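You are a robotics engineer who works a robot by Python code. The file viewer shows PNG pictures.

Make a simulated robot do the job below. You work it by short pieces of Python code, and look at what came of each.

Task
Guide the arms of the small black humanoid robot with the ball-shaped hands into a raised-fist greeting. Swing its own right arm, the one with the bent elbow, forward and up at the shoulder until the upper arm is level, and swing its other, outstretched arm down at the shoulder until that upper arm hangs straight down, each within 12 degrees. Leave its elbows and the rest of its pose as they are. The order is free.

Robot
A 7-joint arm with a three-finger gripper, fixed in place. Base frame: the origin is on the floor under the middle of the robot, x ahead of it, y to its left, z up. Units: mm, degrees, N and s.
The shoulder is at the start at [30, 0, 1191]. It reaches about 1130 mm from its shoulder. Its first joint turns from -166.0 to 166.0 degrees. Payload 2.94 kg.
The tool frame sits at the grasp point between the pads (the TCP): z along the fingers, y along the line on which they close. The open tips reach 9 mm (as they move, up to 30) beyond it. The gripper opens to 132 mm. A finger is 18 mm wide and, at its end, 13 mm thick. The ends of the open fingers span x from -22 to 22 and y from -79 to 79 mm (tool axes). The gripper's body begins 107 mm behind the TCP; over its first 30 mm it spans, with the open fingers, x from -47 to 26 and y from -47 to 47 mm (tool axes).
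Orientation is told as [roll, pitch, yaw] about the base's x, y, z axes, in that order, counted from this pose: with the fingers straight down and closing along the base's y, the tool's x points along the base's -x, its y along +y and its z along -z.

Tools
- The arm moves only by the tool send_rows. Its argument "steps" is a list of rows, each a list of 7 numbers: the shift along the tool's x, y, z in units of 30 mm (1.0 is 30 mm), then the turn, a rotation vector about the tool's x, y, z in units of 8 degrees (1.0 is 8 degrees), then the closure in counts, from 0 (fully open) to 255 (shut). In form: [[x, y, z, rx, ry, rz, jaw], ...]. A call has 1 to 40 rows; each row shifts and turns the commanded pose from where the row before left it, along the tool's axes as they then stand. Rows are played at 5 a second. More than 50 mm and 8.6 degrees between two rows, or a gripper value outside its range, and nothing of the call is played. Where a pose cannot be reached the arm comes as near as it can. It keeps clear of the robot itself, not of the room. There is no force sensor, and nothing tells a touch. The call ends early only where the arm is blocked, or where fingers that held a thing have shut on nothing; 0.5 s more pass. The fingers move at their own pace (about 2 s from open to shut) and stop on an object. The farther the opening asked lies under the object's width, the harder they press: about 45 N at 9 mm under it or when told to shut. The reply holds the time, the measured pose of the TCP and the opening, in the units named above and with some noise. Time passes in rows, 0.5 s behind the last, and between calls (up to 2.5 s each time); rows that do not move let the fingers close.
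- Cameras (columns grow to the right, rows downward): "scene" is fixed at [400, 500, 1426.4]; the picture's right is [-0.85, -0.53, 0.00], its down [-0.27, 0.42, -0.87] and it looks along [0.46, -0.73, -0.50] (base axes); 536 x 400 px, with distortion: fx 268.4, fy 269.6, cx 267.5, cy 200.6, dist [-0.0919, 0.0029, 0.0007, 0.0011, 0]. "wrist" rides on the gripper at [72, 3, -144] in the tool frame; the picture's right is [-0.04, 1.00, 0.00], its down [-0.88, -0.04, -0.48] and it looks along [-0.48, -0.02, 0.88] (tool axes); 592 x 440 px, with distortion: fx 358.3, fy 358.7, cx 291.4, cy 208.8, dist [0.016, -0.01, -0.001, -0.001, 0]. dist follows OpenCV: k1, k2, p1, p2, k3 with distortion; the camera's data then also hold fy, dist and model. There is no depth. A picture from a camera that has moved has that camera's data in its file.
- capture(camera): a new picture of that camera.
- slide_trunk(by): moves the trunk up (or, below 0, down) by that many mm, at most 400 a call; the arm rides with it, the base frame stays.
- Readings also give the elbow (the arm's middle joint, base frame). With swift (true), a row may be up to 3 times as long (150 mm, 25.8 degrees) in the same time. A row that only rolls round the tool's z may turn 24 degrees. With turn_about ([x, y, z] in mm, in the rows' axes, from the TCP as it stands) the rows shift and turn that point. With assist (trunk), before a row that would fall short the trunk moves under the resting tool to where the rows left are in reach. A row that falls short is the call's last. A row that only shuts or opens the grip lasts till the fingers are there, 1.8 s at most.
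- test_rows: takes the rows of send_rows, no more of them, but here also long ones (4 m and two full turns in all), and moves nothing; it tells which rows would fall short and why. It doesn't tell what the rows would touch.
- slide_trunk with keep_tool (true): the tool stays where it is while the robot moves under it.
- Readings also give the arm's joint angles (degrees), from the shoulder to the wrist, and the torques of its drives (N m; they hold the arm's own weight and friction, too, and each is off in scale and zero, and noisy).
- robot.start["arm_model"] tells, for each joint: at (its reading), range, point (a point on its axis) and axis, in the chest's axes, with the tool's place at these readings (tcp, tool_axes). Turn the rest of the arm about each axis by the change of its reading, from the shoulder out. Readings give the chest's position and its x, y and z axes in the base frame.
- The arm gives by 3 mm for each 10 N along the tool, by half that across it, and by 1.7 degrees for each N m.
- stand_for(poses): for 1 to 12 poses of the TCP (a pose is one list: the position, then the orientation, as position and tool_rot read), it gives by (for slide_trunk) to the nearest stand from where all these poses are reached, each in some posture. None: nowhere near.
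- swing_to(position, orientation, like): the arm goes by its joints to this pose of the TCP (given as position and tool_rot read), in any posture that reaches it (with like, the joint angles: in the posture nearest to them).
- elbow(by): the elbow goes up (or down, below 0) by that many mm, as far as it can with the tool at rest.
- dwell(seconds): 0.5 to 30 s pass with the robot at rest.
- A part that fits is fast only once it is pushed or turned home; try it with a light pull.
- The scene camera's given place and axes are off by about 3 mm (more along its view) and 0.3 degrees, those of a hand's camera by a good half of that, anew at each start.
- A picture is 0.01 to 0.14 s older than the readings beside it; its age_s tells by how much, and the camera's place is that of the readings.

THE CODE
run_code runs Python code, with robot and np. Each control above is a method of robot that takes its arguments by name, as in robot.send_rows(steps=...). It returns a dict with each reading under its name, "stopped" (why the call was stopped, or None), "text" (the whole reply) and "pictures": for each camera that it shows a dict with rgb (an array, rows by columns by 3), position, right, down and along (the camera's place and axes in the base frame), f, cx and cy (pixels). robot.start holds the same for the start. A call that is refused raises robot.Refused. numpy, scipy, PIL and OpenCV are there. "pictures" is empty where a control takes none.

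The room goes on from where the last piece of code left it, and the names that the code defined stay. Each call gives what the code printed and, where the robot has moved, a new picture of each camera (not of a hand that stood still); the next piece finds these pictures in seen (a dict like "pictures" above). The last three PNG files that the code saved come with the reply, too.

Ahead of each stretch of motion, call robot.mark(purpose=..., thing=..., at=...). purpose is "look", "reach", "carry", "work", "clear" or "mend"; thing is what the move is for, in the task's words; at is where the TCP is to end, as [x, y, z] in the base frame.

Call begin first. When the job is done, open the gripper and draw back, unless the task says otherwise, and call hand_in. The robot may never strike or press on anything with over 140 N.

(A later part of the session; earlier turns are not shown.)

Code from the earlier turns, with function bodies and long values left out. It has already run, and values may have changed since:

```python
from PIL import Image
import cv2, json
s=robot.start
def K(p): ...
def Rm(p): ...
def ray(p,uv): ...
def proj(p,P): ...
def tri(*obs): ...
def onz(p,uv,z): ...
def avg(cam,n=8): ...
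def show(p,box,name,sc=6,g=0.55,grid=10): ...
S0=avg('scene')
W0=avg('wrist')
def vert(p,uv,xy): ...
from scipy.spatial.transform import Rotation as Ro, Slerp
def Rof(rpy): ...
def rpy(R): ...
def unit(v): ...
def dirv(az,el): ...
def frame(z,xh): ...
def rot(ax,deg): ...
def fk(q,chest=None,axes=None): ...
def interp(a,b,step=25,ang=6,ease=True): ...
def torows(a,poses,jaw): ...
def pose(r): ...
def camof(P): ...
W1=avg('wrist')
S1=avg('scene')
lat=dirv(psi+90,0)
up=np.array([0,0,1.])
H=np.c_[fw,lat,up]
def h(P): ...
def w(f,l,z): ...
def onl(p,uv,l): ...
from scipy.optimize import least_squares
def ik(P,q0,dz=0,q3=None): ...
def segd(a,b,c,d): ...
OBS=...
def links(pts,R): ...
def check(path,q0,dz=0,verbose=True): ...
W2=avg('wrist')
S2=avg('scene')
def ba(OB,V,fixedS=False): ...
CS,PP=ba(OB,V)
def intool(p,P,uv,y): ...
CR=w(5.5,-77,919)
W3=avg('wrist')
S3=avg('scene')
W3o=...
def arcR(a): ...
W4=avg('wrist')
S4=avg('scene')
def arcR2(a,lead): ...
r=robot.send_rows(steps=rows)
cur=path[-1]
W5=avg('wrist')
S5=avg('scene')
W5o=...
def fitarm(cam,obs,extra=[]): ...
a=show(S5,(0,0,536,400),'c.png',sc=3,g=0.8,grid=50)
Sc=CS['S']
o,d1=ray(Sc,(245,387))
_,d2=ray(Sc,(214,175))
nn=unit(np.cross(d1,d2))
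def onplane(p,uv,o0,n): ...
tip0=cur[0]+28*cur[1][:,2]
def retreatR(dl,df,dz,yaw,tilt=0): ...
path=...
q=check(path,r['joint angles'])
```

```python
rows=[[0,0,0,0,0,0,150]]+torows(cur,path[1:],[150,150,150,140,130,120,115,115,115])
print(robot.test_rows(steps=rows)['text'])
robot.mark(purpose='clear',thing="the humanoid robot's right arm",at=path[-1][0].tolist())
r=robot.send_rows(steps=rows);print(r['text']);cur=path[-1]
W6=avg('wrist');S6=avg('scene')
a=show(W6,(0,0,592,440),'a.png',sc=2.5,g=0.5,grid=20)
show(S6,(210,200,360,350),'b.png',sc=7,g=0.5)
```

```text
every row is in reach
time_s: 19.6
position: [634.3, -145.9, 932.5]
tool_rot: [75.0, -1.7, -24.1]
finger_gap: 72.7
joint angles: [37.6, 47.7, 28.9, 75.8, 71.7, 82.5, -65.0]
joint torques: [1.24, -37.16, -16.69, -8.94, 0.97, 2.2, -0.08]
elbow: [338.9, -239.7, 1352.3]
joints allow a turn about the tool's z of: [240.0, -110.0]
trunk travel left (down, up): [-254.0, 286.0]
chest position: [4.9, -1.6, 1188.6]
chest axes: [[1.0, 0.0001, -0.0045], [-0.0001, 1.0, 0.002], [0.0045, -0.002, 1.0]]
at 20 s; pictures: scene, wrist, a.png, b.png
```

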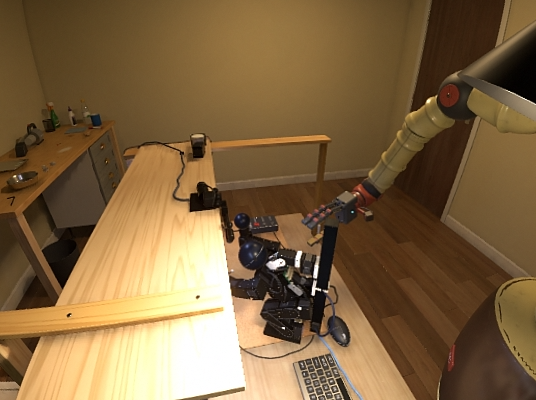

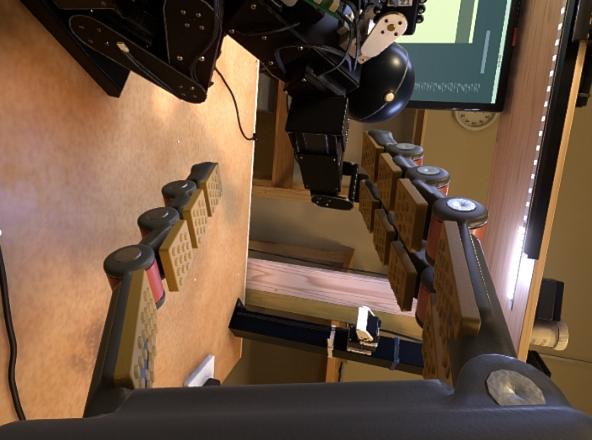

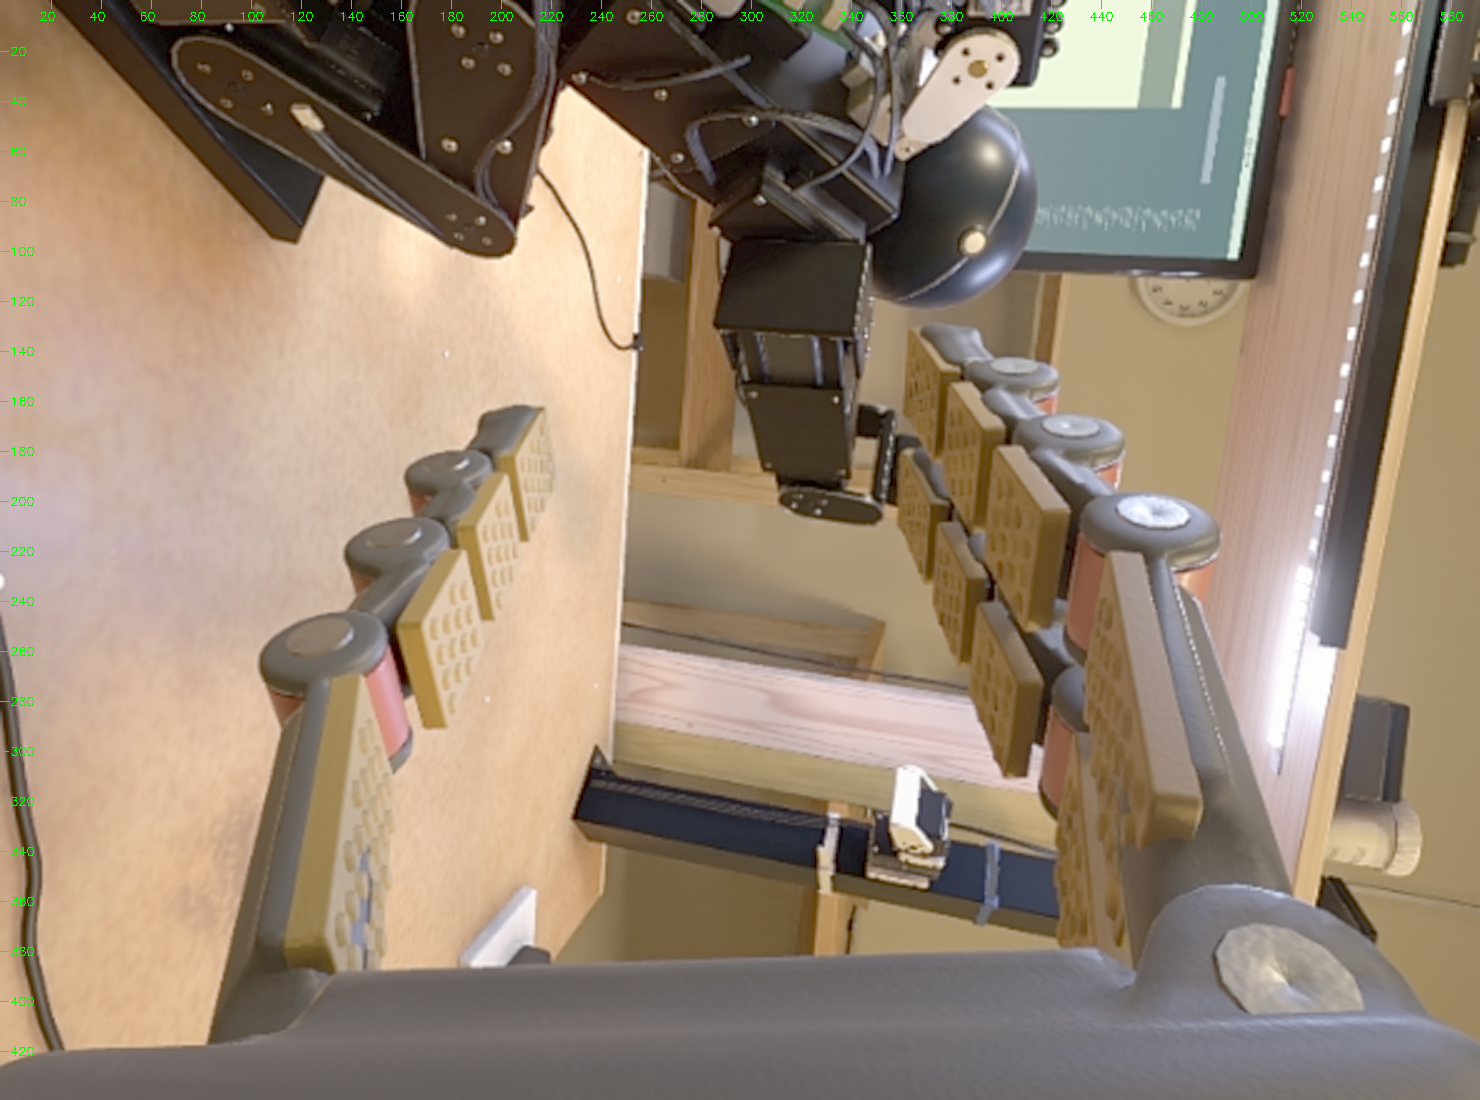

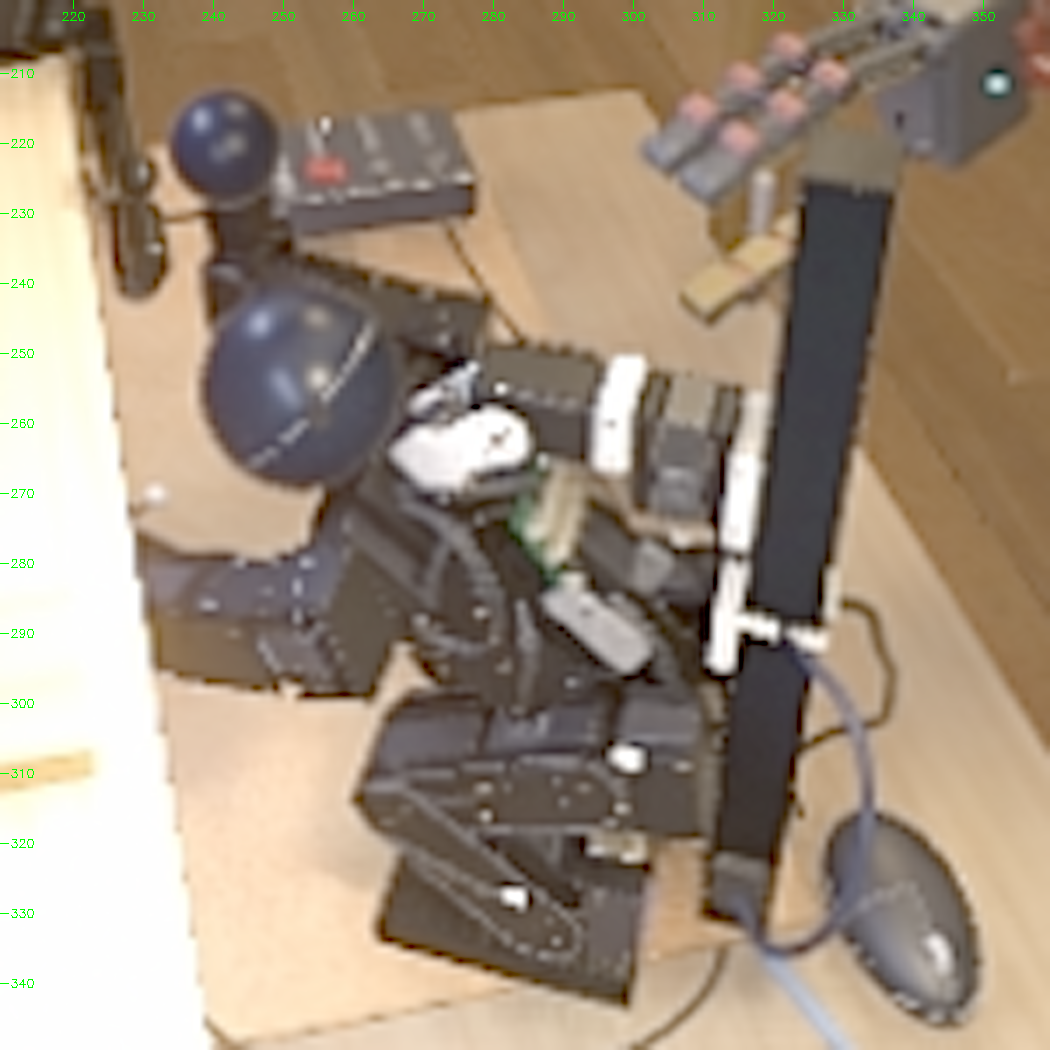

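```python
def shift(A,B,box):
    x0,y0,x1,y1=box
    g=lambda p:np.minimum(np.array(p['rgb'],np.float32).mean(2),110)[y0:y1,x0:x1].astype(np.float32)
    M=np.eye(2,3,dtype=np.float32)
    _,M=cv2.findTransformECC(g(A),g(B),M,cv2.MOTION_TRANSLATION,(3,100,1e-6),None,1);return M[:,2].round(2)
for n,S_ in[('S1',S1),('S2',S2),('S3',S3),('S4',S4),('S5',S5),('S6',S6)]:
    print(n,'legs',shift(S0,S_,(254,305,304,348)),'larm',shift(S0,S_,(233,288,266,304)),'mouse',shift(S0,S_,(322,312,354,350)))
W6o={'p1':(300.6,157),'p2':(333.5,159.4),'p3':(307,186.3),'p4':(335,189),'tbo':(285.5,128.5),'tfo':(346.5,132)}
print(fitarm(W6,W6o,[(Sc,'ball',(241.7,220.2))]))
for n,uv in{'gold':(391,27),'tors1':(303.5,79.4),'tors2':(300,47.3),'tors3':(270.5,62.6),'th1':(201.6,58.3),'th2':(179.7,57.6),'plug':(123,46.3),'clip':(254.5,136)}.items(): print(n,(proj(W6,PP[n])[0]-uv).round(1))
```

```text
S1 legs [-0.  0.] larm [0.01 0.  ] mouse [ 0.01 -0.01]
S2 legs [0. 0.] larm [0.05 0.03] mouse [ 0.01 -0.01]
S3 legs [0.27 0.04] larm [0.14 0.12] mouse [-0.02  0.  ]
S4 legs [-0.4   0.08] larm [-0.11 -0.15] mouse [-0.06  0.01]
S5 legs [-0.41 -0.09] larm [-0.2 -0.3] mouse [-0.02 -0.02]
S6 legs [0.7  0.18] larm [0.32 0.19] mouse [-0.01 -0.02]
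(array([96.2, -3.3, -2.6, -0.4]), np.float64(2.5))
gold [ 1.8 -0.8]
tors1 [2.6 0.8]
tors2 [ 1.6 -0.2]
tors3 [ 2.2 -0. ]
th1 [2.9 1.2]
th2 [1.5 0.3]
plug [1.7 0.6]
clip [2.3 1.6]
at 20 s; pictures: none, as the robot has not moved
```

```python
show(S5,(446,10,536,135),'a.png',sc=9,g=0.7)
from scipy.interpolate import CubicSpline
from scipy.spatial.transform import RotationSpline
def spline(keys,step=30,ang=7,ease=0.25):
    ps=np.array([k[0] for k in keys],float);Rs=Ro.from_matrix([k[1] for k in keys])
    d=[max(np.linalg.norm(ps[i+1]-ps[i])/step,np.degrees((Rs[i].inv()*Rs[i+1]).magnitude())/ang) for i in range(len(keys)-1)]
    t=np.r_[0,np.cumsum(d)];n=int(np.ceil(t[-1]))+1
    wv=np.ones(n);wv[0]=wv[-1]=0.5;u=np.cumsum(wv)/wv.sum()*t[-1]
    cs=CubicSpline(t,ps,bc_type='natural');rs=RotationSpline(t,Rs)
    return [(cs(x),rs(min(x,t[-1])).as_matrix()) for x in u]
def ikmn(P,q0,dz):
    ch=np.array(s['chest position'])+[0,0,dz];q0=np.array(q0,float)
    def f(q):
        pts,R=fk(q,ch);return np.r_[pts[-1]-P[0],300*Ro.from_matrix(R.T@P[1]).as_rotvec(),0.02*(q-q0)]
    o=least_squares(f,q0);return o.x,fk(o.x,ch)[0],o.cost
OBS.update({'shelf':((484,402,1140),(1050,-165,1140),18),'shelf2':((520,440,1140),(1085,-130,1140),18),'webcam':((670,195,1125),(735,125,1125),35),
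 'mon_lo':((850,200,895),(560,545,895),12),'mon_mid':((850,200,980),(560,545,980),12),'mon_hi':((850,200,1060),(560,545,1060),12),
 'rack':((285,412,945),(546,500,945),15),'rackpost':((540,500,716),(540,500,945),12),'cable':((485,68,915),(495,-12,772),10)})
def check2(path,q0,dz,pr=False):
    q=np.array(q0,float);best={};qs=[]
    for i,P in enumerate(path):
        q,pts,c=ikmn(P,q,dz);qs.append(q);L=links(pts,P[1]);L['fing']=(P[0]-90*P[1][:,2],P[0]-20*P[1][:,2],55)
        for ln,(a,b,ra) in L.items():
            for on,(c1,d1,rb) in OBS.items():
                dd=segd(a,b,c1,d1)-ra-rb
                if dd<best.get(on,(1e9,))[0]: best[on]=(round(dd),ln,i)
        if pr and i%3==0: print(i,q.round(),'j3',pts[2].round(),'el',pts[3].round(),'wr',pts[5].round(),'tcp',P[0].round())
    print({k:v for k,v in best.items() if v[0]<120});qs=np.array(qs);print(qs.min(0).round(),qs.max(0).round(),'wrist',pts[5].round(),'elbow',pts[3].round());return q
q=np.array(r['joint angles'])
for dz in np.linspace(-25,-250,10): q,pts,c=ikmn(cur,q,dz)
print(q.round(),pts[3].round());qlow=q
back=np.array([-1.,0,0])
P7=(w(0,175,935),frame(dirv(-55,-18),back))
keys=[cur,(np.array([510,-130,895.]),frame(dirv(70,-45),back)),(np.array([415,0,850.]),frame(dirv(180,-84),back)),(np.array([480,170,875.]),frame(dirv(-65,-58),back)),P7]
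path=spline(keys);print(len(path),P7[0]);q7=check2(path,qlow,-250,True)
```

```text
[ 37.  27.  22.  85.  70.  88. -46.] [ 268. -181. 1256.]
25 [634.70666711 227.0370196  935.        ]
0 [ 37.  25.  22.  86.  67.  87. -48.] j3 [ 106.  -59. 1143.] el [ 259. -176. 1264.] wr [ 520. -376. 1011.] tcp [ 622. -143.  927.]
3 [ 38.  13.  24.  96.  52.  77. -56.] j3 [  70.  -32. 1159.] el [ 202. -135. 1313.] wr [ 464. -339. 1065.] tcp [ 542. -138.  905.]
6 [ 32.   1.  24. 106.  36.  64. -50.] j3 [  35.   -4. 1165.] el [ 148.  -74. 1349.] wr [ 434. -251. 1106.] tcp [ 473. -111.  881.]
9 [ 15.  -5.  23. 114.  14.  55. -23.] j3 [  10.    4. 1164.] el [ 115.  -24. 1364.] wr [ 440. -111. 1120.] tcp [427. -54. 858.]
12 [ -7.  -6.  24. 115.  -5.  53.  10.] j3 [   5.   -4. 1164.] el [ 111.    9. 1364.] wr [ 440.   48. 1115.] tcp [416.  26. 849.]
15 [-27.  -3.  25. 110. -22.  55.  40.] j3 [  18.   -7. 1165.] el [ 125.   48. 1357.] wr [ 424.  200. 1113.] tcp [441. 115. 859.]
18 [-40.   6.  25. 100. -40.  65.  57.] j3 [  47.   13. 1164.] el [ 162.  109. 1335.] wr [ 423.  326. 1096.] tcp [496. 183. 881.]
21 [-44.  18.  23.  89. -56.  77.  58.] j3 [  79.   46. 1154.] el [ 207.  169. 1296.] wr [ 453.  405. 1059.] tcp [568. 215. 909.]
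24 [-44.  26.  22.  82. -71.  84.  54.] j3 [ 102.   68. 1142.] el [ 243.  202. 1258.] wr [ 489.  436. 1018.] tcp [635. 227. 935.]
{'post': (113, 'body', 0), 'stand': (10, 'body', 11), 'shelf': (12, 'fore2', 22), 'shelf2': (44, 'fore2', 22), 'webcam': (105, 'fing', 24), 'mon_lo': (82, 'body', 24), 'mon_mid': (53, 'body', 24), 'mon_hi': (70, 'body', 24), 'rack': (22, 'fore2', 24), 'rackpost': (51, 'wrist', 24), 'cable': (-4, 'fing', 13)}
[-44.  -6.  22.  82. -71.  53. -56.] [ 38.  26.  25. 115.  67.  87.  59.] wrist [ 489.  436. 1018.] elbow [ 243.  202. 1258.]
at 20 s; pictures: a.png
```

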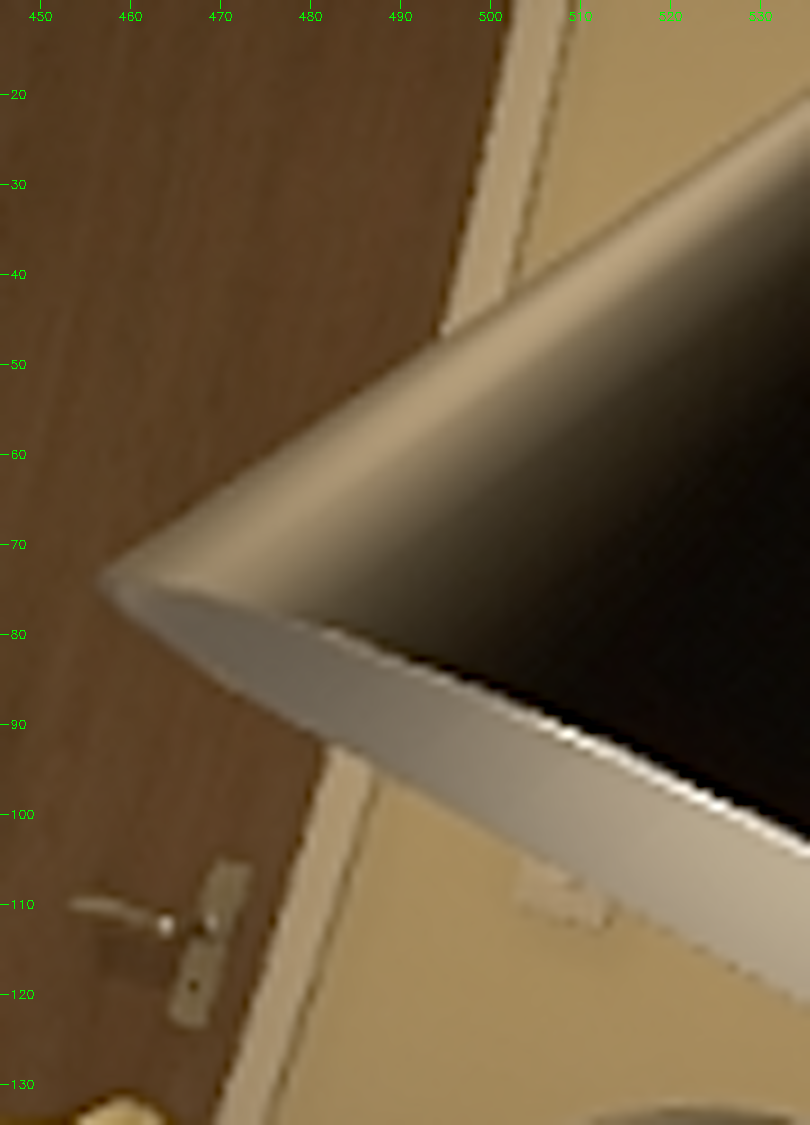

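```python
print('mon TR',tri((W5,(452.5,152)),(W6,(502,110))),'tab',tri((W5,(448.5,73)),(W6,(513.5,36))))
print('bar',tri((W5,(421.5,67)),(W6,(488,30))),tri((W5,(424,110.5)),(W6,(481.5,73))))
P7=(w(8,148,930),frame(dirv(-38,-20),back))
def xh(az): return dirv(az,0)
keys=[cur,(np.array([500,-135,895.]),frame(dirv(68,-45),back)),(np.array([388,0,855.]),frame(dirv(0,-89),back)),(np.array([440,150,875.]),frame(dirv(-55,-62),xh(192))),(np.array([550,205,908.]),frame(dirv(-42,-36),xh(212))),P7]
P7=(P7[0],frame(P7[1][:,2],H@np.array([-np.cos(np.radians(21)),-0.6,np.sin(np.radians(21))])));keys[-1]=P7
print(P7[1].round(2))
path=spline(keys)
qq,pts,c=ik(cur,qlow,-240,68);print(pts[3].round());q7=check2(path,qq,-240,True)
robot.mark(purpose='reach',thing="the humanoid robot's outstretched left arm",at=P7[0].tolist())
r=robot.slide_trunk(by=-240,keep_tool=True);print(r['text'])
```

```text
mon TR (array([ 896.7,  276. , 1140.3]), [0.2, 0.2]) tab (array([ 812.1,  338.8, 1134.8]), [0.7, 0.7])
bar (array([ 805.7,  344.2, 1098.7]), [1.0, 1.0]) (array([ 848.2,  300. , 1098.6]), [1.1, 1.1])
[[-0.52 -0.42  0.74]
 [-0.82 -0.01 -0.58]
 [ 0.25 -0.91 -0.34]]
[ 234. -155. 1189.]
0 [ 38.   5.  69.  48.  67.  91. -38.] j3 [  45.  -13. 1174.] el [ 224. -151. 1196.] wr [ 519. -377. 1011.] tcp [ 621. -144.  927.]
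3 [ 39. -13.  75.  58.  51.  84. -47.] j3 [  -9.   30. 1169.] el [ 160. -106. 1238.] wr [ 454. -343. 1065.] tcp [ 535. -143.  905.]
6 [ 33. -33.  78.  73.  34.  72. -43.] j3 [ -71.   65. 1140.] el [  86.  -38. 1268.] wr [ 405. -248. 1107.] tcp [ 457. -113.  881.]
9 [ 15. -47.  77.  87.  12.  63. -19.] j3 [-128.   42. 1104.] el [  15.    3. 1277.] wr [ 387.  -97. 1124.] tcp [402. -48. 860.]
12 [-11. -49.  77.  90.  -8.  62.  13.] j3 [-137.  -34. 1097.] el [   2.   -7. 1275.] wr [ 380.   68. 1122.] tcp [389.  38. 855.]
15 [-32. -42.  79.  81. -24.  65.  32.] j3 [ -98.  -81. 1117.] el [  44.    8. 1271.] wr [ 370.  212. 1116.] tcp [421. 125. 868.]
18 [-42. -32.  80.  71. -42.  68.  39.] j3 [ -57.  -80. 1141.] el [  86.   50. 1260.] wr [ 368.  307. 1097.] tcp [480. 182. 888.]
21 [-44. -22.  79.  64. -60.  70.  34.] j3 [ -30.  -59. 1159.] el [ 121.   88. 1244.] wr [ 389.  350. 1065.] tcp [550. 205. 908.]
24 [-42. -12.  77.  59. -73.  70.  21.] j3 [  -5.  -33. 1170.] el [ 158.  115. 1229.] wr [ 430.  362. 1037.] tcp [617. 206. 923.]
{'post': (113, 'body', 0), 'stand': (57, 'body', 11), 'shelf': (58, 'fore2', 23), 'shelf2': (93, 'wrist', 25), 'webcam': (101, 'fing', 26), 'mon_lo': (94, 'fing', 26), 'mon_mid': (94, 'fing', 26), 'mon_hi': (119, 'body', 26), 'rack': (67, 'fore2', 25), 'cable': (29, 'fing', 14)}
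[-44. -50.  69.  48. -79.  62. -48.] [39.  5. 80. 90. 67. 91. 39.] wrist [ 451.  358. 1022.] elbow [ 174.  122. 1221.]
time_s: 31.0
position: [635.1, -144.2, 934.7]
tool_rot: [75.0, -1.6, -23.9]
finger_gap: 72.7
joint angles: [37.6, 41.5, 30.1, 77.5, 71.2, 83.7, -61.7]
joint torques: [1.66, -35.36, -19.87, -9.45, 1.29, 2.14, -0.21]
elbow: [327.9, -228.8, 1339.8]
out of reach, approached as far as the arm can: row 1
trunk travel left (down, up): [-205.0, 335.0]
chest position: [5.8, -2.9, 1140.1]
chest axes: [[1.0, 0.0, -0.005], [0.0, 1.0, 0.002], [0.005, -0.002, 1.0]]
at 31 s; pictures: scene, wrist
```

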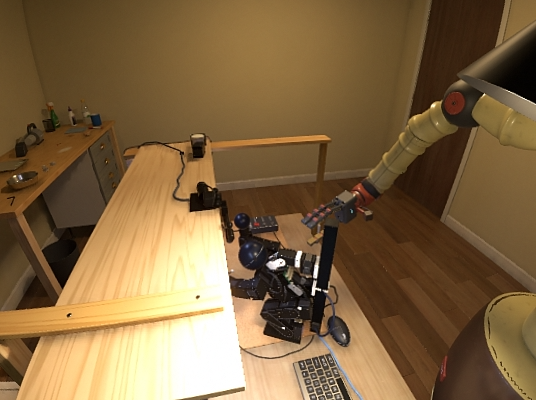

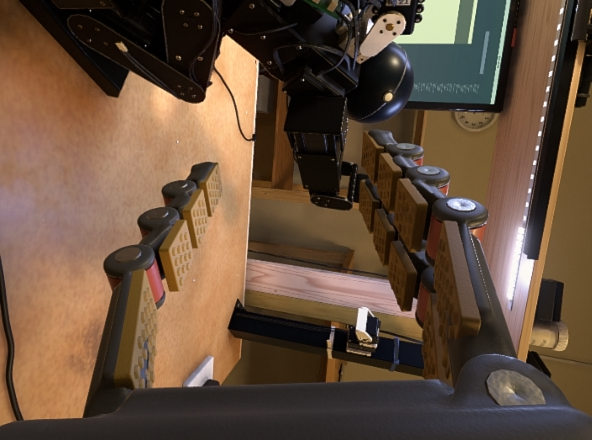

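```python
print(r['stopped'])
S7=avg('scene')
print('legs',shift(S6,S7,(254,305,304,348)),'mouse',shift(S6,S7,(322,312,354,350)),'kbd',shift(S6,S7,(290,350,350,398)))
a=np.hstack([show(S6,(380,250,536,400),None,sc=5,g=0.55),show(S7,(380,250,536,400),None,sc=5,g=0.55)]);Image.fromarray(a).save('a.png')
e1,e2=onz(Sc,(414,399),719),onz(Sc,(300.7,212.3),719);print(e1,e2,onz(W0,(449,0),719));ed=unit(e2-e1);print('desk edge dist',abs(np.cross(ed,e1)[2]))
for z in(850,900,950,1000): print(z,[np.linalg.norm(onz(Sc,uv,z)[:2]).round() for uv in[(495,295),(510,280),(535,278),(500,330),(520,360),(535,375)]])
for uv in[(455,340),(440,385),(437,398)]:
    o,d=ray(Sc,uv);t=-(o[:2]@d[:2])/(d[:2]@d[:2]);print(uv,(o+t*d).round(),np.linalg.norm((o+t*d)[:2]).round())
```

```text
None
legs [ 0. -0.] mouse [-0. -0.] kbd [-0.  0.]
[245.7  79.8 719. ] [ 847.9 -529.1  719. ] [341.6 -25.5 719. ]
desk edge dist 230.8086977154128
850 [np.float64(258.0), np.float64(333.0), np.float64(381.0), np.float64(148.0), np.float64(69.0), np.float64(27.0)]
900 [np.float64(215.0), np.float64(270.0), np.float64(304.0), np.float64(138.0), np.float64(88.0), np.float64(67.0)]
950 [np.float64(189.0), np.float64(216.0), np.float64(231.0), np.float64(152.0), np.float64(130.0), np.float64(119.0)]
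1000 [np.float64(186.0), np.float64(181.0), np.float64(171.0), np.float64(185.0), np.float64(179.0), np.float64(173.0)]
(455, 340) [190. -70. 802.] 203.0
(440, 385) [156. -67. 601.] 170.0
(437, 398) [141. -65. 536.] 155.0
at 31 s; pictures: a.png
```

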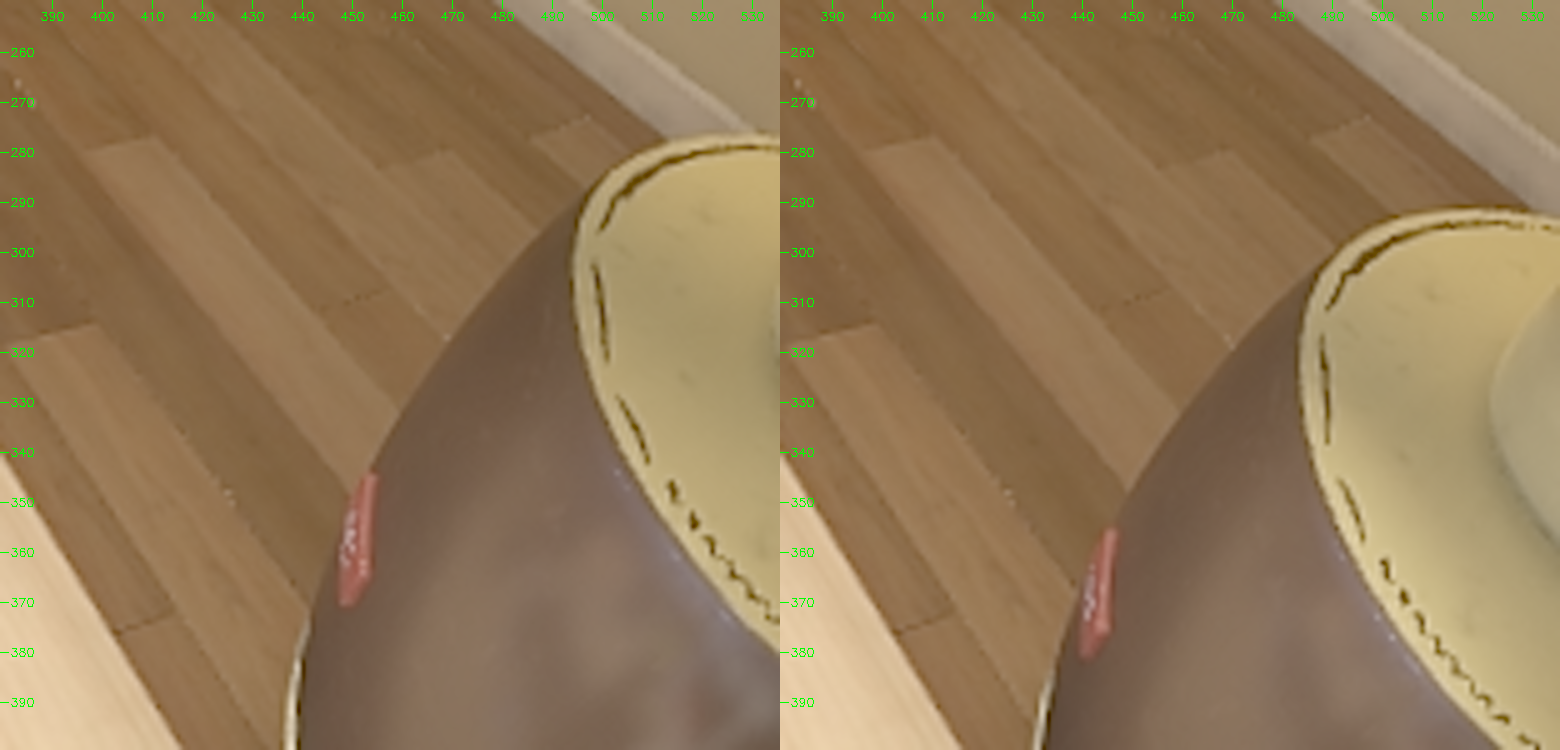

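```python
rim6=[(494,303),(497,288),(505,280.5),(520,276.5),(535,276.5),(497,327),(504,345),(517,365),(535,381)]
rim7=[(483.3,320),(487,304),(496,295),(515,290.5),(535,293),(486,342),(494,362),(506,379),(524,396)]
def f(x): return [np.linalg.norm(onzf(Sc,uv,x[2])[:2]-x[:2])-x[3] for uv in rim6]+[np.linalg.norm(onzf(Sc,uv,x[2]-49)[:2]-x[:2])-x[3] for uv in rim7]+[x[1]+2]
def onzf(p,uv,z):
    o,d=ray(p,uv);return o+d*(z-o[2])/d[2]
o_=least_squares(f,[20,0,1000,170]);print(o_.x.round(1),np.round(o_.fun,1));cx=o_.x[:2]
for uv in[(495,289),(482,303),(470,317.5),(460,332),(453,344),(446,358),(441,372),(438,385),(436,398)]:
    o,d=ray(Sc,uv);t=-((o[:2]-cx)@d[:2])/(d[:2]@d[:2]);print(uv,(o+t*d).round(),np.linalg.norm((o+t*d)[:2]-cx).round())
zs=np.arange(600,1030,25);sil=[(495,289),(482,303),(470,317.5),(460,332),(453,344),(446,358),(441,372),(438,385),(436,398)]
print([(int(z),round(min(np.linalg.norm(onzf(Sc,uv,z)[:2]-cx) for uv in sil))) for z in zs])
print('edge dist from centre',abs(np.cross(ed,e1-np.r_[cx,0])[2]))
print(robot.test_rows(steps=[[0,0,0,0,0,0,115]])['text'])
print(robot.test_rows(steps=torows(cur,[(cur[0]+[0,0,190],cur[1])],115))['text'])
print(robot.test_rows(steps=torows(cur,path,115))['text'])
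```

```text
[ 18.3  -2.6 997.2 169.6] [-4.   0.1  1.4  0.3 -0.5 -0.4  4.1  6.6  0.6 -3.2  0.   2.3  2.1 -1.6
 -1.7  0.8 -0.6 -6.3 -0.6]
(495, 289) [178. -65. 999.] 172.0
(482, 303) [185. -66. 950.] 179.0
(470, 317.5) [191. -66. 896.] 184.0
(460, 332) [192. -66. 839.] 185.0
(453, 344) [191. -66. 789.] 184.0
(446, 358) [186. -66. 727.] 179.0
(441, 372) [176. -65. 663.] 170.0
(438, 385) [162. -63. 603.] 156.0
(436, 398) [145. -60. 540.] 140.0
[(600, 146), (625, 151), (650, 159), (675, 165), (700, 172), (725, 177), (750, 180), (775, 184), (800, 184), (825, 186), (850, 185), (875, 185), (900, 184), (925, 182), (950, 179), (975, 175), (1000, 172), (1025, 176)]
edge dist from centre 219.6466978200599
every row is in reach
every row is in reach
every row is in reach
at 31 s; pictures: scene, wrist
```

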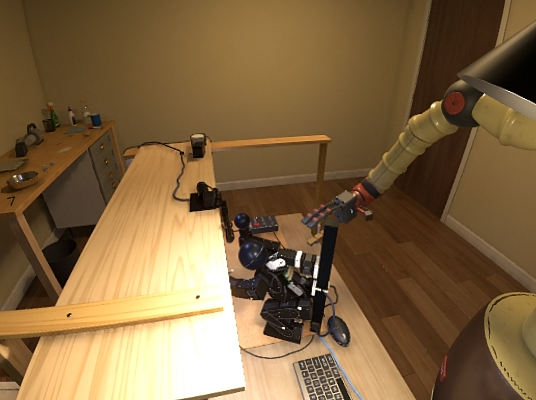

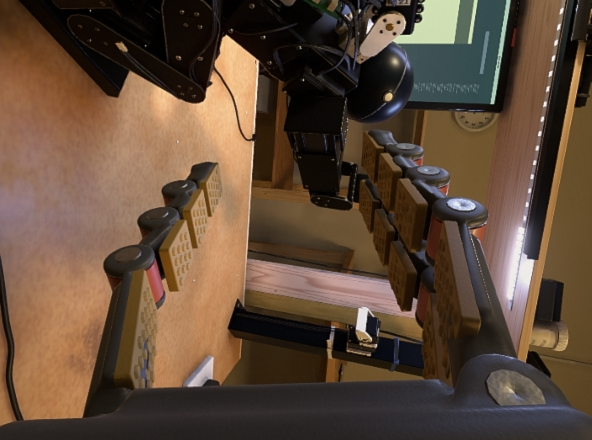

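```python
P6b=(np.array([425,-140,1030.]),frame(dirv(68,-76),back))
path=spline([cur,(np.array([520,-148,985.]),frame(dirv(67,-46),dirv(168,0))),P6b])
q=check2(path,r['joint angles'],-50,True)
rows=torows(cur,path,115);print(robot.test_rows(steps=rows)['text'])
r=robot.send_rows(steps=rows);print(r['text']);cur=P6b
if r['stopped'] is None:
    r=robot.slide_trunk(by=-185);print(r['text'])
```

```text
0 [ 37.  40.  30.  79.  69.  81. -61.] j3 [ 143.  -87. 1314.] el [ 321. -224. 1352.] wr [ 520. -376. 1021.] tcp [ 623. -144.  936.]
3 [ 38.  22.  31.  93.  56.  67. -59.] j3 [  95.  -52. 1349.] el [ 255. -178. 1451.] wr [ 466. -343. 1134.] tcp [ 550. -148.  971.]
6 [ 35.   8.  29. 104.  41.  56. -53.] j3 [  55.  -19. 1363.] el [ 192. -117. 1516.] wr [ 431. -287. 1222.] tcp [ 487. -147. 1000.]
9 [ 30.  -3.  27. 112.  23.  49. -43.] j3 [  19.    5. 1365.] el [ 131.  -58. 1552.] wr [ 405. -214. 1282.] tcp [ 434. -141. 1026.]
{'post': (113, 'body', 0), 'stand': (97, 'fing', 4)}
[ 28.  -5.  27.  79.  19.  47. -61.] [ 38.  40.  31. 114.  69.  81. -41.] wrist [ 401. -200. 1290.] elbow [ 120.  -50. 1556.]
every row is in reach
time_s: 34.3
position: [422.4, -142.3, 1030.6]
tool_rot: [13.4, -5.6, -1.3]
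finger_gap: 72.7
joint angles: [29.3, -6.3, 27.6, 113.9, 19.7, 47.9, -42.4]
joint torques: [1.6, -17.63, -16.32, -12.19, 0.56, 0.5, -0.17]
elbow: [112.2, -44.2, 1557.4]
joints allow a turn about the tool's z of: [210.0, -130.0]
trunk travel left (down, up): [-205.0, 335.0]
chest position: [3.2, -1.1, 1139.4]
chest axes: [[1.0, 0.0, -0.0028], [0.0, 1.0, 0.0002], [0.0028, -0.0002, 1.0]]
time_s: 37.4
position: [423.3, -141.9, 848.3]
tool_rot: [13.4, -5.6, -1.3]
finger_gap: 72.7
joint angles: [29.3, -6.5, 28.2, 113.5, 19.7, 47.9, -42.4]
joint torques: [0.93, -17.75, -16.11, -12.37, 0.59, 0.36, -0.17]
elbow: [113.8, -49.1, 1373.1]
trunk travel left (down, up): [-20.0, 520.0]
chest position: [2.6, -0.4, 956.0]
chest axes: [[1.0, 0.0, -0.0026], [0.0, 1.0, 0.0002], [0.0026, -0.0002, 1.0]]
at 37 s; pictures: scene, wrist
```

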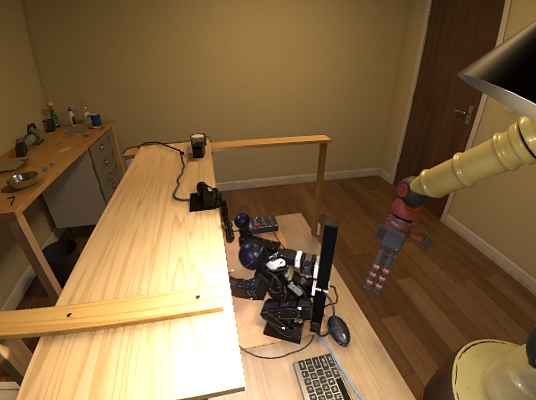

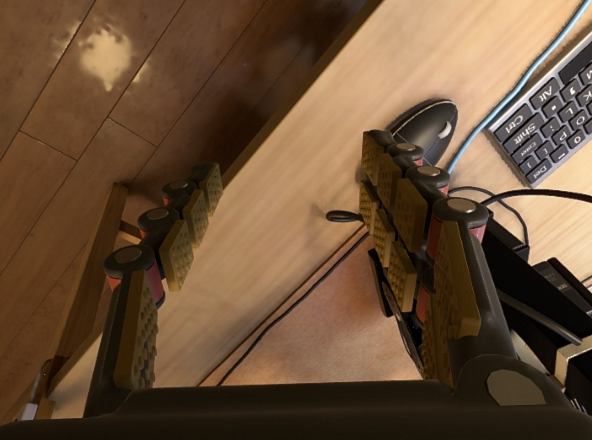

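```python
cur=(P6b[0]-[0,0,185],P6b[1])
r=robot.elbow(by=-85);print(r['text'])
keys=[cur,(np.array([388,0,850.]),frame(dirv(-60,-86),back)),(np.array([436,150,875.]),frame(dirv(-55,-62),xh(192))),(np.array([550,205,908.]),frame(dirv(-42,-36),xh(212))),P7]
path=spline(keys);q7=check2(path,r['joint angles'],-234,True)
rows=torows(cur,path,115);print(len(rows),robot.test_rows(steps=rows)['text'])
```

```text
time_s: 38.9
position: [423.1, -141.7, 846.4]
tool_rot: [13.4, -5.6, -1.3]
finger_gap: 72.7
joint angles: [29.2, -6.5, 28.3, 113.5, 19.8, 47.8, -42.4]
joint torques: [1.64, -18.29, -16.29, -12.57, 0.55, 0.33, -0.21]
elbow: [113.8, -49.1, 1373.1]
trunk travel left (down, up): [-20.0, 520.0]
chest position: [2.8, -0.4, 955.9]
chest axes: [[1.0, 0.0, -0.0028], [0.0, 1.0, 0.0002], [0.0028, -0.0002, 1.0]]
0 [ 26.  -7.  28. 115.  17.  46. -37.] j3 [   4.   12. 1179.] el [ 111.  -40. 1373.] wr [ 397. -179. 1107.] tcp [ 420. -126.  845.]
3 [  8. -14.  28. 122.   3.  42.  -9.] j3 [ -24.    6. 1174.] el [  68.   -6. 1382.] wr [ 383.  -49. 1115.] tcp [393. -42. 847.]
6 [-15. -15.  28. 122. -14.  45.  22.] j3 [ -26.  -16. 1173.] el [  63.    8. 1381.] wr [ 374.   89. 1119.] tcp [391.  47. 855.]
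9 [-33. -10.  30. 114. -31.  51.  43.] j3 [  -2.  -22. 1178.] el [  94.   42. 1374.] wr [ 365.  221. 1116.] tcp [421. 131. 870.]
12 [-43.  -2.  31. 106. -49.  58.  51.] j3 [  24.   -6. 1181.] el [ 130.   92. 1356.] wr [ 366.  311. 1096.] tcp [481. 184. 889.]
15 [-44.   5.  32.  99. -66.  63.  48.] j3 [  45.   14. 1180.] el [ 164.  131. 1334.] wr [ 390.  351. 1065.] tcp [553. 205. 909.]
18 [-42.  12.  30.  94. -78.  67.  36.] j3 [  65.   31. 1176.] el [ 201.  154. 1311.] wr [ 431.  362. 1036.] tcp [618. 206. 924.]
{'stand': (60, 'body', 4), 'shelf': (54, 'fore2', 19), 'shelf2': (92, 'fore2', 18), 'webcam': (101, 'fing', 20), 'mon_lo': (94, 'fing', 20), 'mon_mid': (94, 'fing', 20), 'mon_hi': (119, 'body', 20), 'rack': (67, 'fore2', 19), 'cable': (30, 'fing', 7)}
[-44. -15.  28.  93. -85.  42. -37.] [ 26.  15.  32. 123.  17.  68.  51.] wrist [ 451.  358. 1022.] elbow [ 218.  159. 1301.]
21 every row is in reach
at 39 s; pictures: scene, wrist
```

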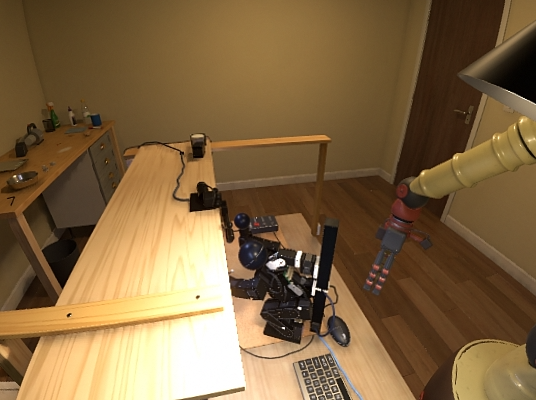

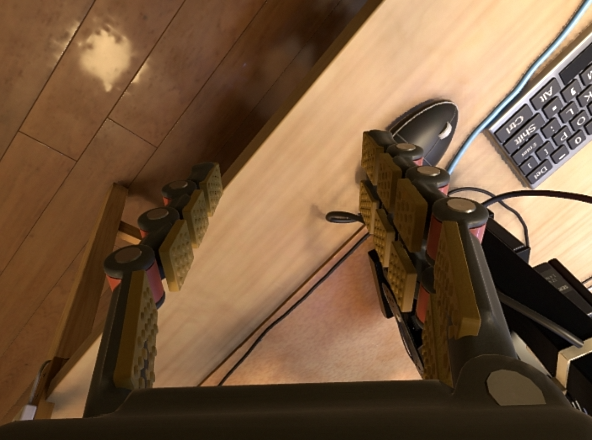

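```python
Pm=(np.array([385,-45,850.]),frame(dirv(60,-88),back))
qa=np.array(r['joint angles']);qm,pts,c=ik(Pm,qa,-234,78);print(qm.round(1),c)
for t in np.linspace(0,1,6):
    pts,R=fk(qa+(qm-qa)*t,r['chest position']);print(pts[2].round(),pts[3].round(),pts[5].round(),pts[-1].round(),rpy(R).round())
rimN=[(458,73.5),(470,76),(480,79),(490,82.5),(500,86),(510,90),(520,94.5),(535,102)];rimF=[(456.5,74.5),(461,79.5),(470,86),(482,92.5),(495,100),(510,108),(522,114),(535,121)]
def fl(x):
    c=Sc['position']+300*dirv(x[0],x[1]);n=unit([x[2],x[3],1]);e1_=unit(np.cross(n,[0,1,0]));e2_=np.cross(n,e1_);th=np.linspace(0,2*np.pi,4000)
    D=c+x[4]*(np.outer(np.cos(th),e1_)+np.outer(np.sin(th),e2_))-Sc['position'];D/=np.linalg.norm(D,axis=1)[:,None]
    return [300*np.linalg.norm(D-ray(Sc,uv)[1],axis=1).min() for uv in rimN+rimF]
for az0,r0 in[(-104,60),(-110,90),(-115,115)]:
    o_=least_squares(fl,[az0,-5,-0.25,-0.1,r0],x_scale=[1,1,.02,.02,5],diff_step=1e-3);print(o_.x.round(2),round(o_.cost,2))
```

```text
[  8.5 -49.7  78.   90.3   2.1  60.6  -9.5] 0.0034306859285931956
[   7.   13. 1179.] [ 113.  -47. 1371.] [ 393. -203. 1107.] [ 420. -141.  848.] [13. -6. -1.]
[ -24.   25. 1173.] [  91.  -28. 1362.] [ 394. -170. 1117.] [ 413. -115.  855.] [12. -4. -0.]
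[ -55.   32. 1162.] [  67.  -14. 1348.] [ 392. -138. 1123.] [405. -93. 859.] [10. -3.  0.]
[ -85.   35. 1146.] [  43.   -4. 1329.] [ 389. -108. 1125.] [397. -73. 859.] [ 7. -2.  1.]
[-114.   32. 1126.] [  21.    2. 1306.] [ 385.  -79. 1123.] [390. -57. 856.] [ 5. -1.  0.]
[-139.   25. 1102.] [   2.    4. 1279.] [ 380.  -52. 1117.] [385. -44. 850.] [ 2. -1. -0.]
[-104.81   -6.5    -0.33   -0.13   68.56] 0.21
[-108.2    -7.51   -0.33   -0.11   86.38] 0.29
[-1.1203e+02 -8.6300e+00 -3.3000e-01 -1.0000e-01  1.0616e+02] 0.55
at 39 s; pictures: none, as the robot has not moved
```

```python
r=robot.swing_to(position=Pm[0].tolist(),orientation=rpy(Pm[1]).tolist(),like=qm.tolist());print(r['text']);cur=Pm
keys=[cur,(np.array([388,50,857.]),frame(dirv(-65,-80),xh(183))),(np.array([436,150,875.]),frame(dirv(-55,-62),xh(192))),(np.array([550,205,908.]),frame(dirv(-42,-36),xh(212))),P7]
path=spline(keys);q7=check2(path,r['joint angles'],-234,True)
rows=torows(cur,path,115);print(len(rows),robot.test_rows(steps=rows)['text'])
```

```text
time_s: 42.3
position: [385.9, -44.0, 848.9]
tool_rot: [1.8, -0.9, 0.1]
finger_gap: 72.7
joint angles: [8.8, -14.9, 27.3, 122.7, 2.9, 44.0, -11.0]
joint torques: [1.56, -12.49, -14.54, -12.69, 0.2, 0.04, -0.2]
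elbow: [64.0, -6.3, 1384.5]
trunk travel left (down, up): [-21.0, 519.0]
chest position: [3.4, 0.3, 956.8]
chest axes: [[1.0, 0.0, -0.0024], [0.0, 1.0, -0.0006], [0.0024, 0.0006, 1.0]]
0 [  5. -15.  27. 123.   0.  43.  -6.] j3 [ -29.    4. 1173.] el [  59.   -4. 1383.] wr [ 378.  -31. 1119.] tcp [384. -31. 851.]
3 [-17. -16.  28. 122. -15.  45.  24.] j3 [ -28.  -18. 1173.] el [  59.    8. 1382.] wr [ 368.  101. 1121.] tcp [389.  56. 858.]
6 [-34.  -9.  30. 114. -32.  51.  44.] j3 [-1.000e+00 -2.200e+01  1.178e+03] el [  96.   44. 1373.] wr [ 364.  228. 1115.] tcp [424. 135. 871.]
9 [-43.  -2.  31. 105. -50.  58.  51.] j3 [  25.   -5. 1181.] el [ 132.   94. 1355.] wr [ 368.  314. 1094.] tcp [484. 185. 890.]
12 [-44.   6.  32.  99. -66.  63.  48.] j3 [  45.   14. 1180.] el [ 165.  131. 1333.] wr [ 391.  351. 1064.] tcp [554. 206. 909.]
15 [-42.  12.  30.  94. -78.  67.  36.] j3 [  65.   31. 1176.] el [ 201.  154. 1311.] wr [ 432.  362. 1036.] tcp [619. 206. 924.]
{'stand': (64, 'body', 1), 'shelf': (54, 'fore2', 16), 'shelf2': (92, 'fore2', 15), 'webcam': (101, 'fing', 17), 'mon_lo': (94, 'fing', 17), 'mon_mid': (94, 'fing', 17), 'mon_hi': (119, 'body', 17), 'rack': (67, 'fore2', 16), 'cable': (32, 'fing', 4)}
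[-44. -16.  27.  93. -85.  43.  -6.] [  5.  15.  32. 124.   0.  68.  51.] wrist [ 451.  358. 1022.] elbow [ 218.  159. 1301.]
18 every row is in reach
at 42 s; pictures: scene, wrist
```

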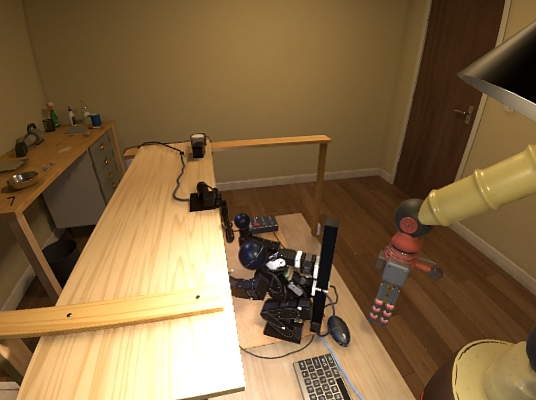

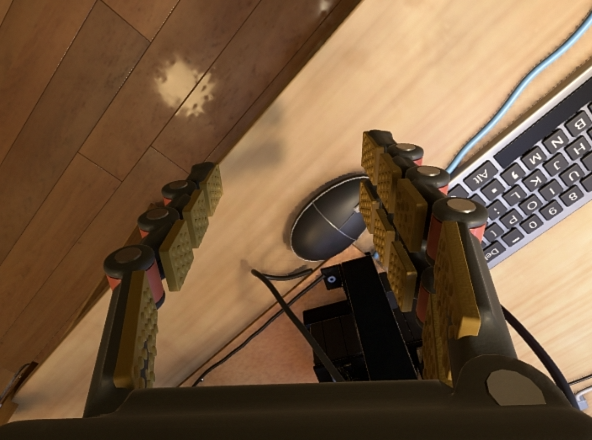

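```python
S8=avg('scene',16)
g=S8['rgb'].mean(2)
from scipy.ndimage import map_coordinates,gaussian_filter1d
def edge(img,x,y0,wd=3.5):
    ys=np.arange(y0-wd,y0+wd,0.1);v=np.stack([map_coordinates(img[...,c],[ys,np.full_like(ys,x)],order=3) for c in range(3)],1)
    d=np.linalg.norm(gaussian_filter1d(v,5,axis=0,order=1),axis=1);return ys[np.argmax(d)]
Sm=np.mean([S_['rgb'] for S_ in(S3,S4,S5,S8)],0)
xs=np.arange(463,535,3)
rimN=[(x,edge(Sm,x,np.interp(x,[458,470,480,490,500,510,520,535],[73.5,76,79,82.5,86,90,94.5,102]),2.5)+0.5) for x in xs]
rimF=[(456.5,74.5)]+[(x,edge(Sm,x,np.interp(x,[461,470,482,495,510,522,535],[79.5,86,92.5,100,108,114,121]),2.5)-0.5) for x in xs]
def rimpts(x,D,n=4000):
    c=Sc['position']+D*dirv(x[0],x[1]);nn_=unit([x[2],x[3],1]);a=unit(np.cross(nn_,[0,1,0]));b=np.cross(nn_,a);th=np.linspace(0,2*np.pi,n)
    return c+x[4]*D/300*(np.outer(np.cos(th),a)+np.outer(np.sin(th),b))
RR=np.array([ray(Sc,uv)[1] for uv in rimN+rimF])
def fl(x):
    D=rimpts(x,300,20000)-Sc['position'];D/=np.linalg.norm(D,axis=1)[:,None]
    return 300*np.sqrt(np.maximum(2-2*(RR@D.T).max(1),1e-12))
fits=[]
for r0 in(60,70,80,90,100,115):
    o_=least_squares(lambda y:fl(np.r_[y,r0]),[-91.5-np.degrees(np.arcsin(r0/300)),-2.6-r0*0.057,-0.33,-0.115],x_scale=[1,1,.02,.02],diff_step=1e-4);fits.append(np.r_[o_.x,r0]);print(fits[-1].round(2),round(o_.cost,2))
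def armclear(L,qs,chest):
    m=1e9
    for q in qs:
        pts,R=fk(q,chest)
        for a,b,ra in[(pts[2],pts[3],54),(pts[3],pts[4],52),(pts[4],pts[5],45)]:
            e=b-a;u=np.clip((L-a)@e/(e@e),0,1)[:,None];m=min(m,np.linalg.norm(L-a-u*e,axis=1).min()-ra)
    return round(m)
q=np.array(r['joint angles']);QS=[]
for P in path+interp(P7,(w(50,82,902),frame(dirv(-52,-8),back))): q=ikmn(P,q,-234)[0];QS.append(q)
for x in fits[1:5]:
    print(x[4],[(D,round(2*x[4]*D/300),armclear(rimpts(x,D,200),QS,r['chest position']),armclear(rimpts(x,D,200),[s['joint angles']],s['chest position'])) for D in(200,250,300,325,350,400,450)])
```

```text
[-103.31   -6.06   -0.33   -0.13   60.  ] 1.51
[-105.15   -6.63   -0.33   -0.11   70.  ] 0.98
[-107.02   -7.19   -0.33   -0.11   80.  ] 0.91
[-1.0893e+02 -7.7700e+00 -3.3000e-01 -1.0000e-01  9.0000e+01] 0.99
[-1.1086e+02 -8.3400e+00 -3.3000e-01 -9.0000e-02  1.0000e+02] 1.14
[-1.1382e+02 -9.2100e+00 -3.3000e-01 -9.0000e-02  1.1500e+02] 1.38
70.0 [(200, 93, 93, 343), (250, 117, 59, 292), (300, 140, 26, 243), (325, 152, 11, 220), (350, 163, -1, 198), (400, 187, -17, 158), (450, 210, -35, 126)]
80.0 [(200, 107, 85, 334), (250, 133, 48, 280), (300, 160, 12, 229), (325, 173, -5, 205), (350, 187, -18, 182), (400, 213, -38, 140), (450, 240, -52, 108)]
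90.0 [(200, 120, 77, 326), (250, 150, 38, 269), (300, 180, -1, 216), (325, 195, -19, 190), (350, 210, -34, 166), (400, 240, -51, 124), (450, 270, -53, 92)]
100.0 [(200, 133, 70, 317), (250, 167, 29, 258), (300, 200, -14, 203), (325, 217, -32, 177), (350, 233, -48, 152), (400, 267, -50, 110), (450, 300, -49, 81)]
at 42 s; pictures: none, as the robot has not moved
```

```python
x=fits[2]
def conepts(x,D):
    L=rimpts(x,D,120);c=L.mean(0);n=unit([x[2],x[3],1]);rr=x[4]*D/300
    return np.vstack([c+(L-c)*(1-0.6*t)+n*rr*0.85*t for t in(0,.3,.6,1)])
for Ds in[(250,300,325),(350,375),(400,425)]:
    L=np.vstack([conepts(x,D) for D in Ds]);print('D',Ds)
    for (rw,zw) in[(350,1115),(400,1100),(450,1080),(500,1060),(550,1040),(600,1020),(640,980),(680,980)]:
        row=[]
        for az in(5,12,18,25,32,40,48,56):
            d=np.hypot(rw,zw-936);a=np.arccos((426**2+d*d-415**2)/(2*426*d))+np.arctan2(zw-936,rw)
            E=np.array([30,0,936])+426*dirv(az,np.degrees(a));Wp=np.array([30,0,zw])+rw*dirv(az,0)
            e=Wp-E;u=np.clip((L-E)@e/(e@e),0,1)[:,None];row.append(round((np.linalg.norm(L-E-u*e,axis=1)-53+10*u[:,0]).min()))
        print(rw,zw,round(E[2]),row)
```

```text
D (250, 300, 325)
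350 1115 1362 [114, 103, 96, 89, 86, 86, 91, 99]
400 1100 1356 [94, 81, 71, 64, 60, 60, 66, 76]
450 1080 1342 [77, 62, 51, 42, 37, 37, 44, 57]
500 1060 1323 [65, 48, 35, 25, 19, 19, 27, 42]
550 1040 1298 [61, 41, 28, 16, 10, 10, 18, 34]
600 1020 1268 [77, 58, 47, 40, 36, 34, 36, 47]
640 980 1230 [113, 98, 90, 87, 84, 79, 77, 84]
680 980 1204 [140, 126, 120, 118, 114, 109, 106, 112]
D (350, 375)
350 1115 1362 [62, 54, 50, 47, 46, 49, 56, 66]
400 1100 1356 [39, 29, 23, 20, 19, 23, 31, 44]
450 1080 1342 [20, 8, 1, -4, -4, 0, 11, 26]
500 1060 1323 [7, -7, -16, -21, -22, -17, -4, 14]
550 1040 1298 [12, 2, -1, -1, -3, -6, -1, 15]
600 1020 1268 [45, 41, 40, 40, 38, 33, 32, 41]
640 980 1230 [92, 91, 90, 92, 92, 83, 78, 84]
680 980 1204 [123, 122, 121, 125, 125, 114, 108, 113]
D (400, 425)
350 1115 1362 [15, 11, 10, 10, 12, 17, 25, 36]
400 1100 1356 [-11, -16, -18, -18, -15, -8, 3, 17]
450 1080 1342 [-32, -39, -42, -42, -38, -29, -15, 3]
500 1060 1323 [-37, -32, -36, -38, -38, -39, -26, -5]
550 1040 1298 [0, 2, 7, 9, 4, -4, -4, 10]
600 1020 1268 [41, 47, 56, 61, 52, 38, 33, 42]
640 980 1230 [90, 97, 108, 116, 100, 86, 81, 88]
680 980 1204 [122, 128, 138, 144, 129, 117, 113, 119]
at 42 s; pictures: none, as the robot has not moved
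```

```python
r=robot.elbow(by=-60);print(r['text'])
```

```text
time_s: 43.6
position: [385.9, -44.0, 848.9]
tool_rot: [1.8, -0.9, 0.1]
finger_gap: 72.7
joint angles: [8.8, -14.9, 27.3, 122.7, 2.8, 44.0, -11.0]
joint torques: [1.61, -13.17, -14.87, -12.95, 0.13, 0.04, -0.12]
elbow: [64.0, -6.3, 1384.5]
trunk travel left (down, up): [-21.0, 519.0]
chest position: [3.3, 0.3, 956.8]
chest axes: [[1.0, 0.0, -0.0023], [0.0, 1.0, -0.0006], [0.0023, 0.0006, 1.0]]
at 44 s; pictures: scene, wrist
```

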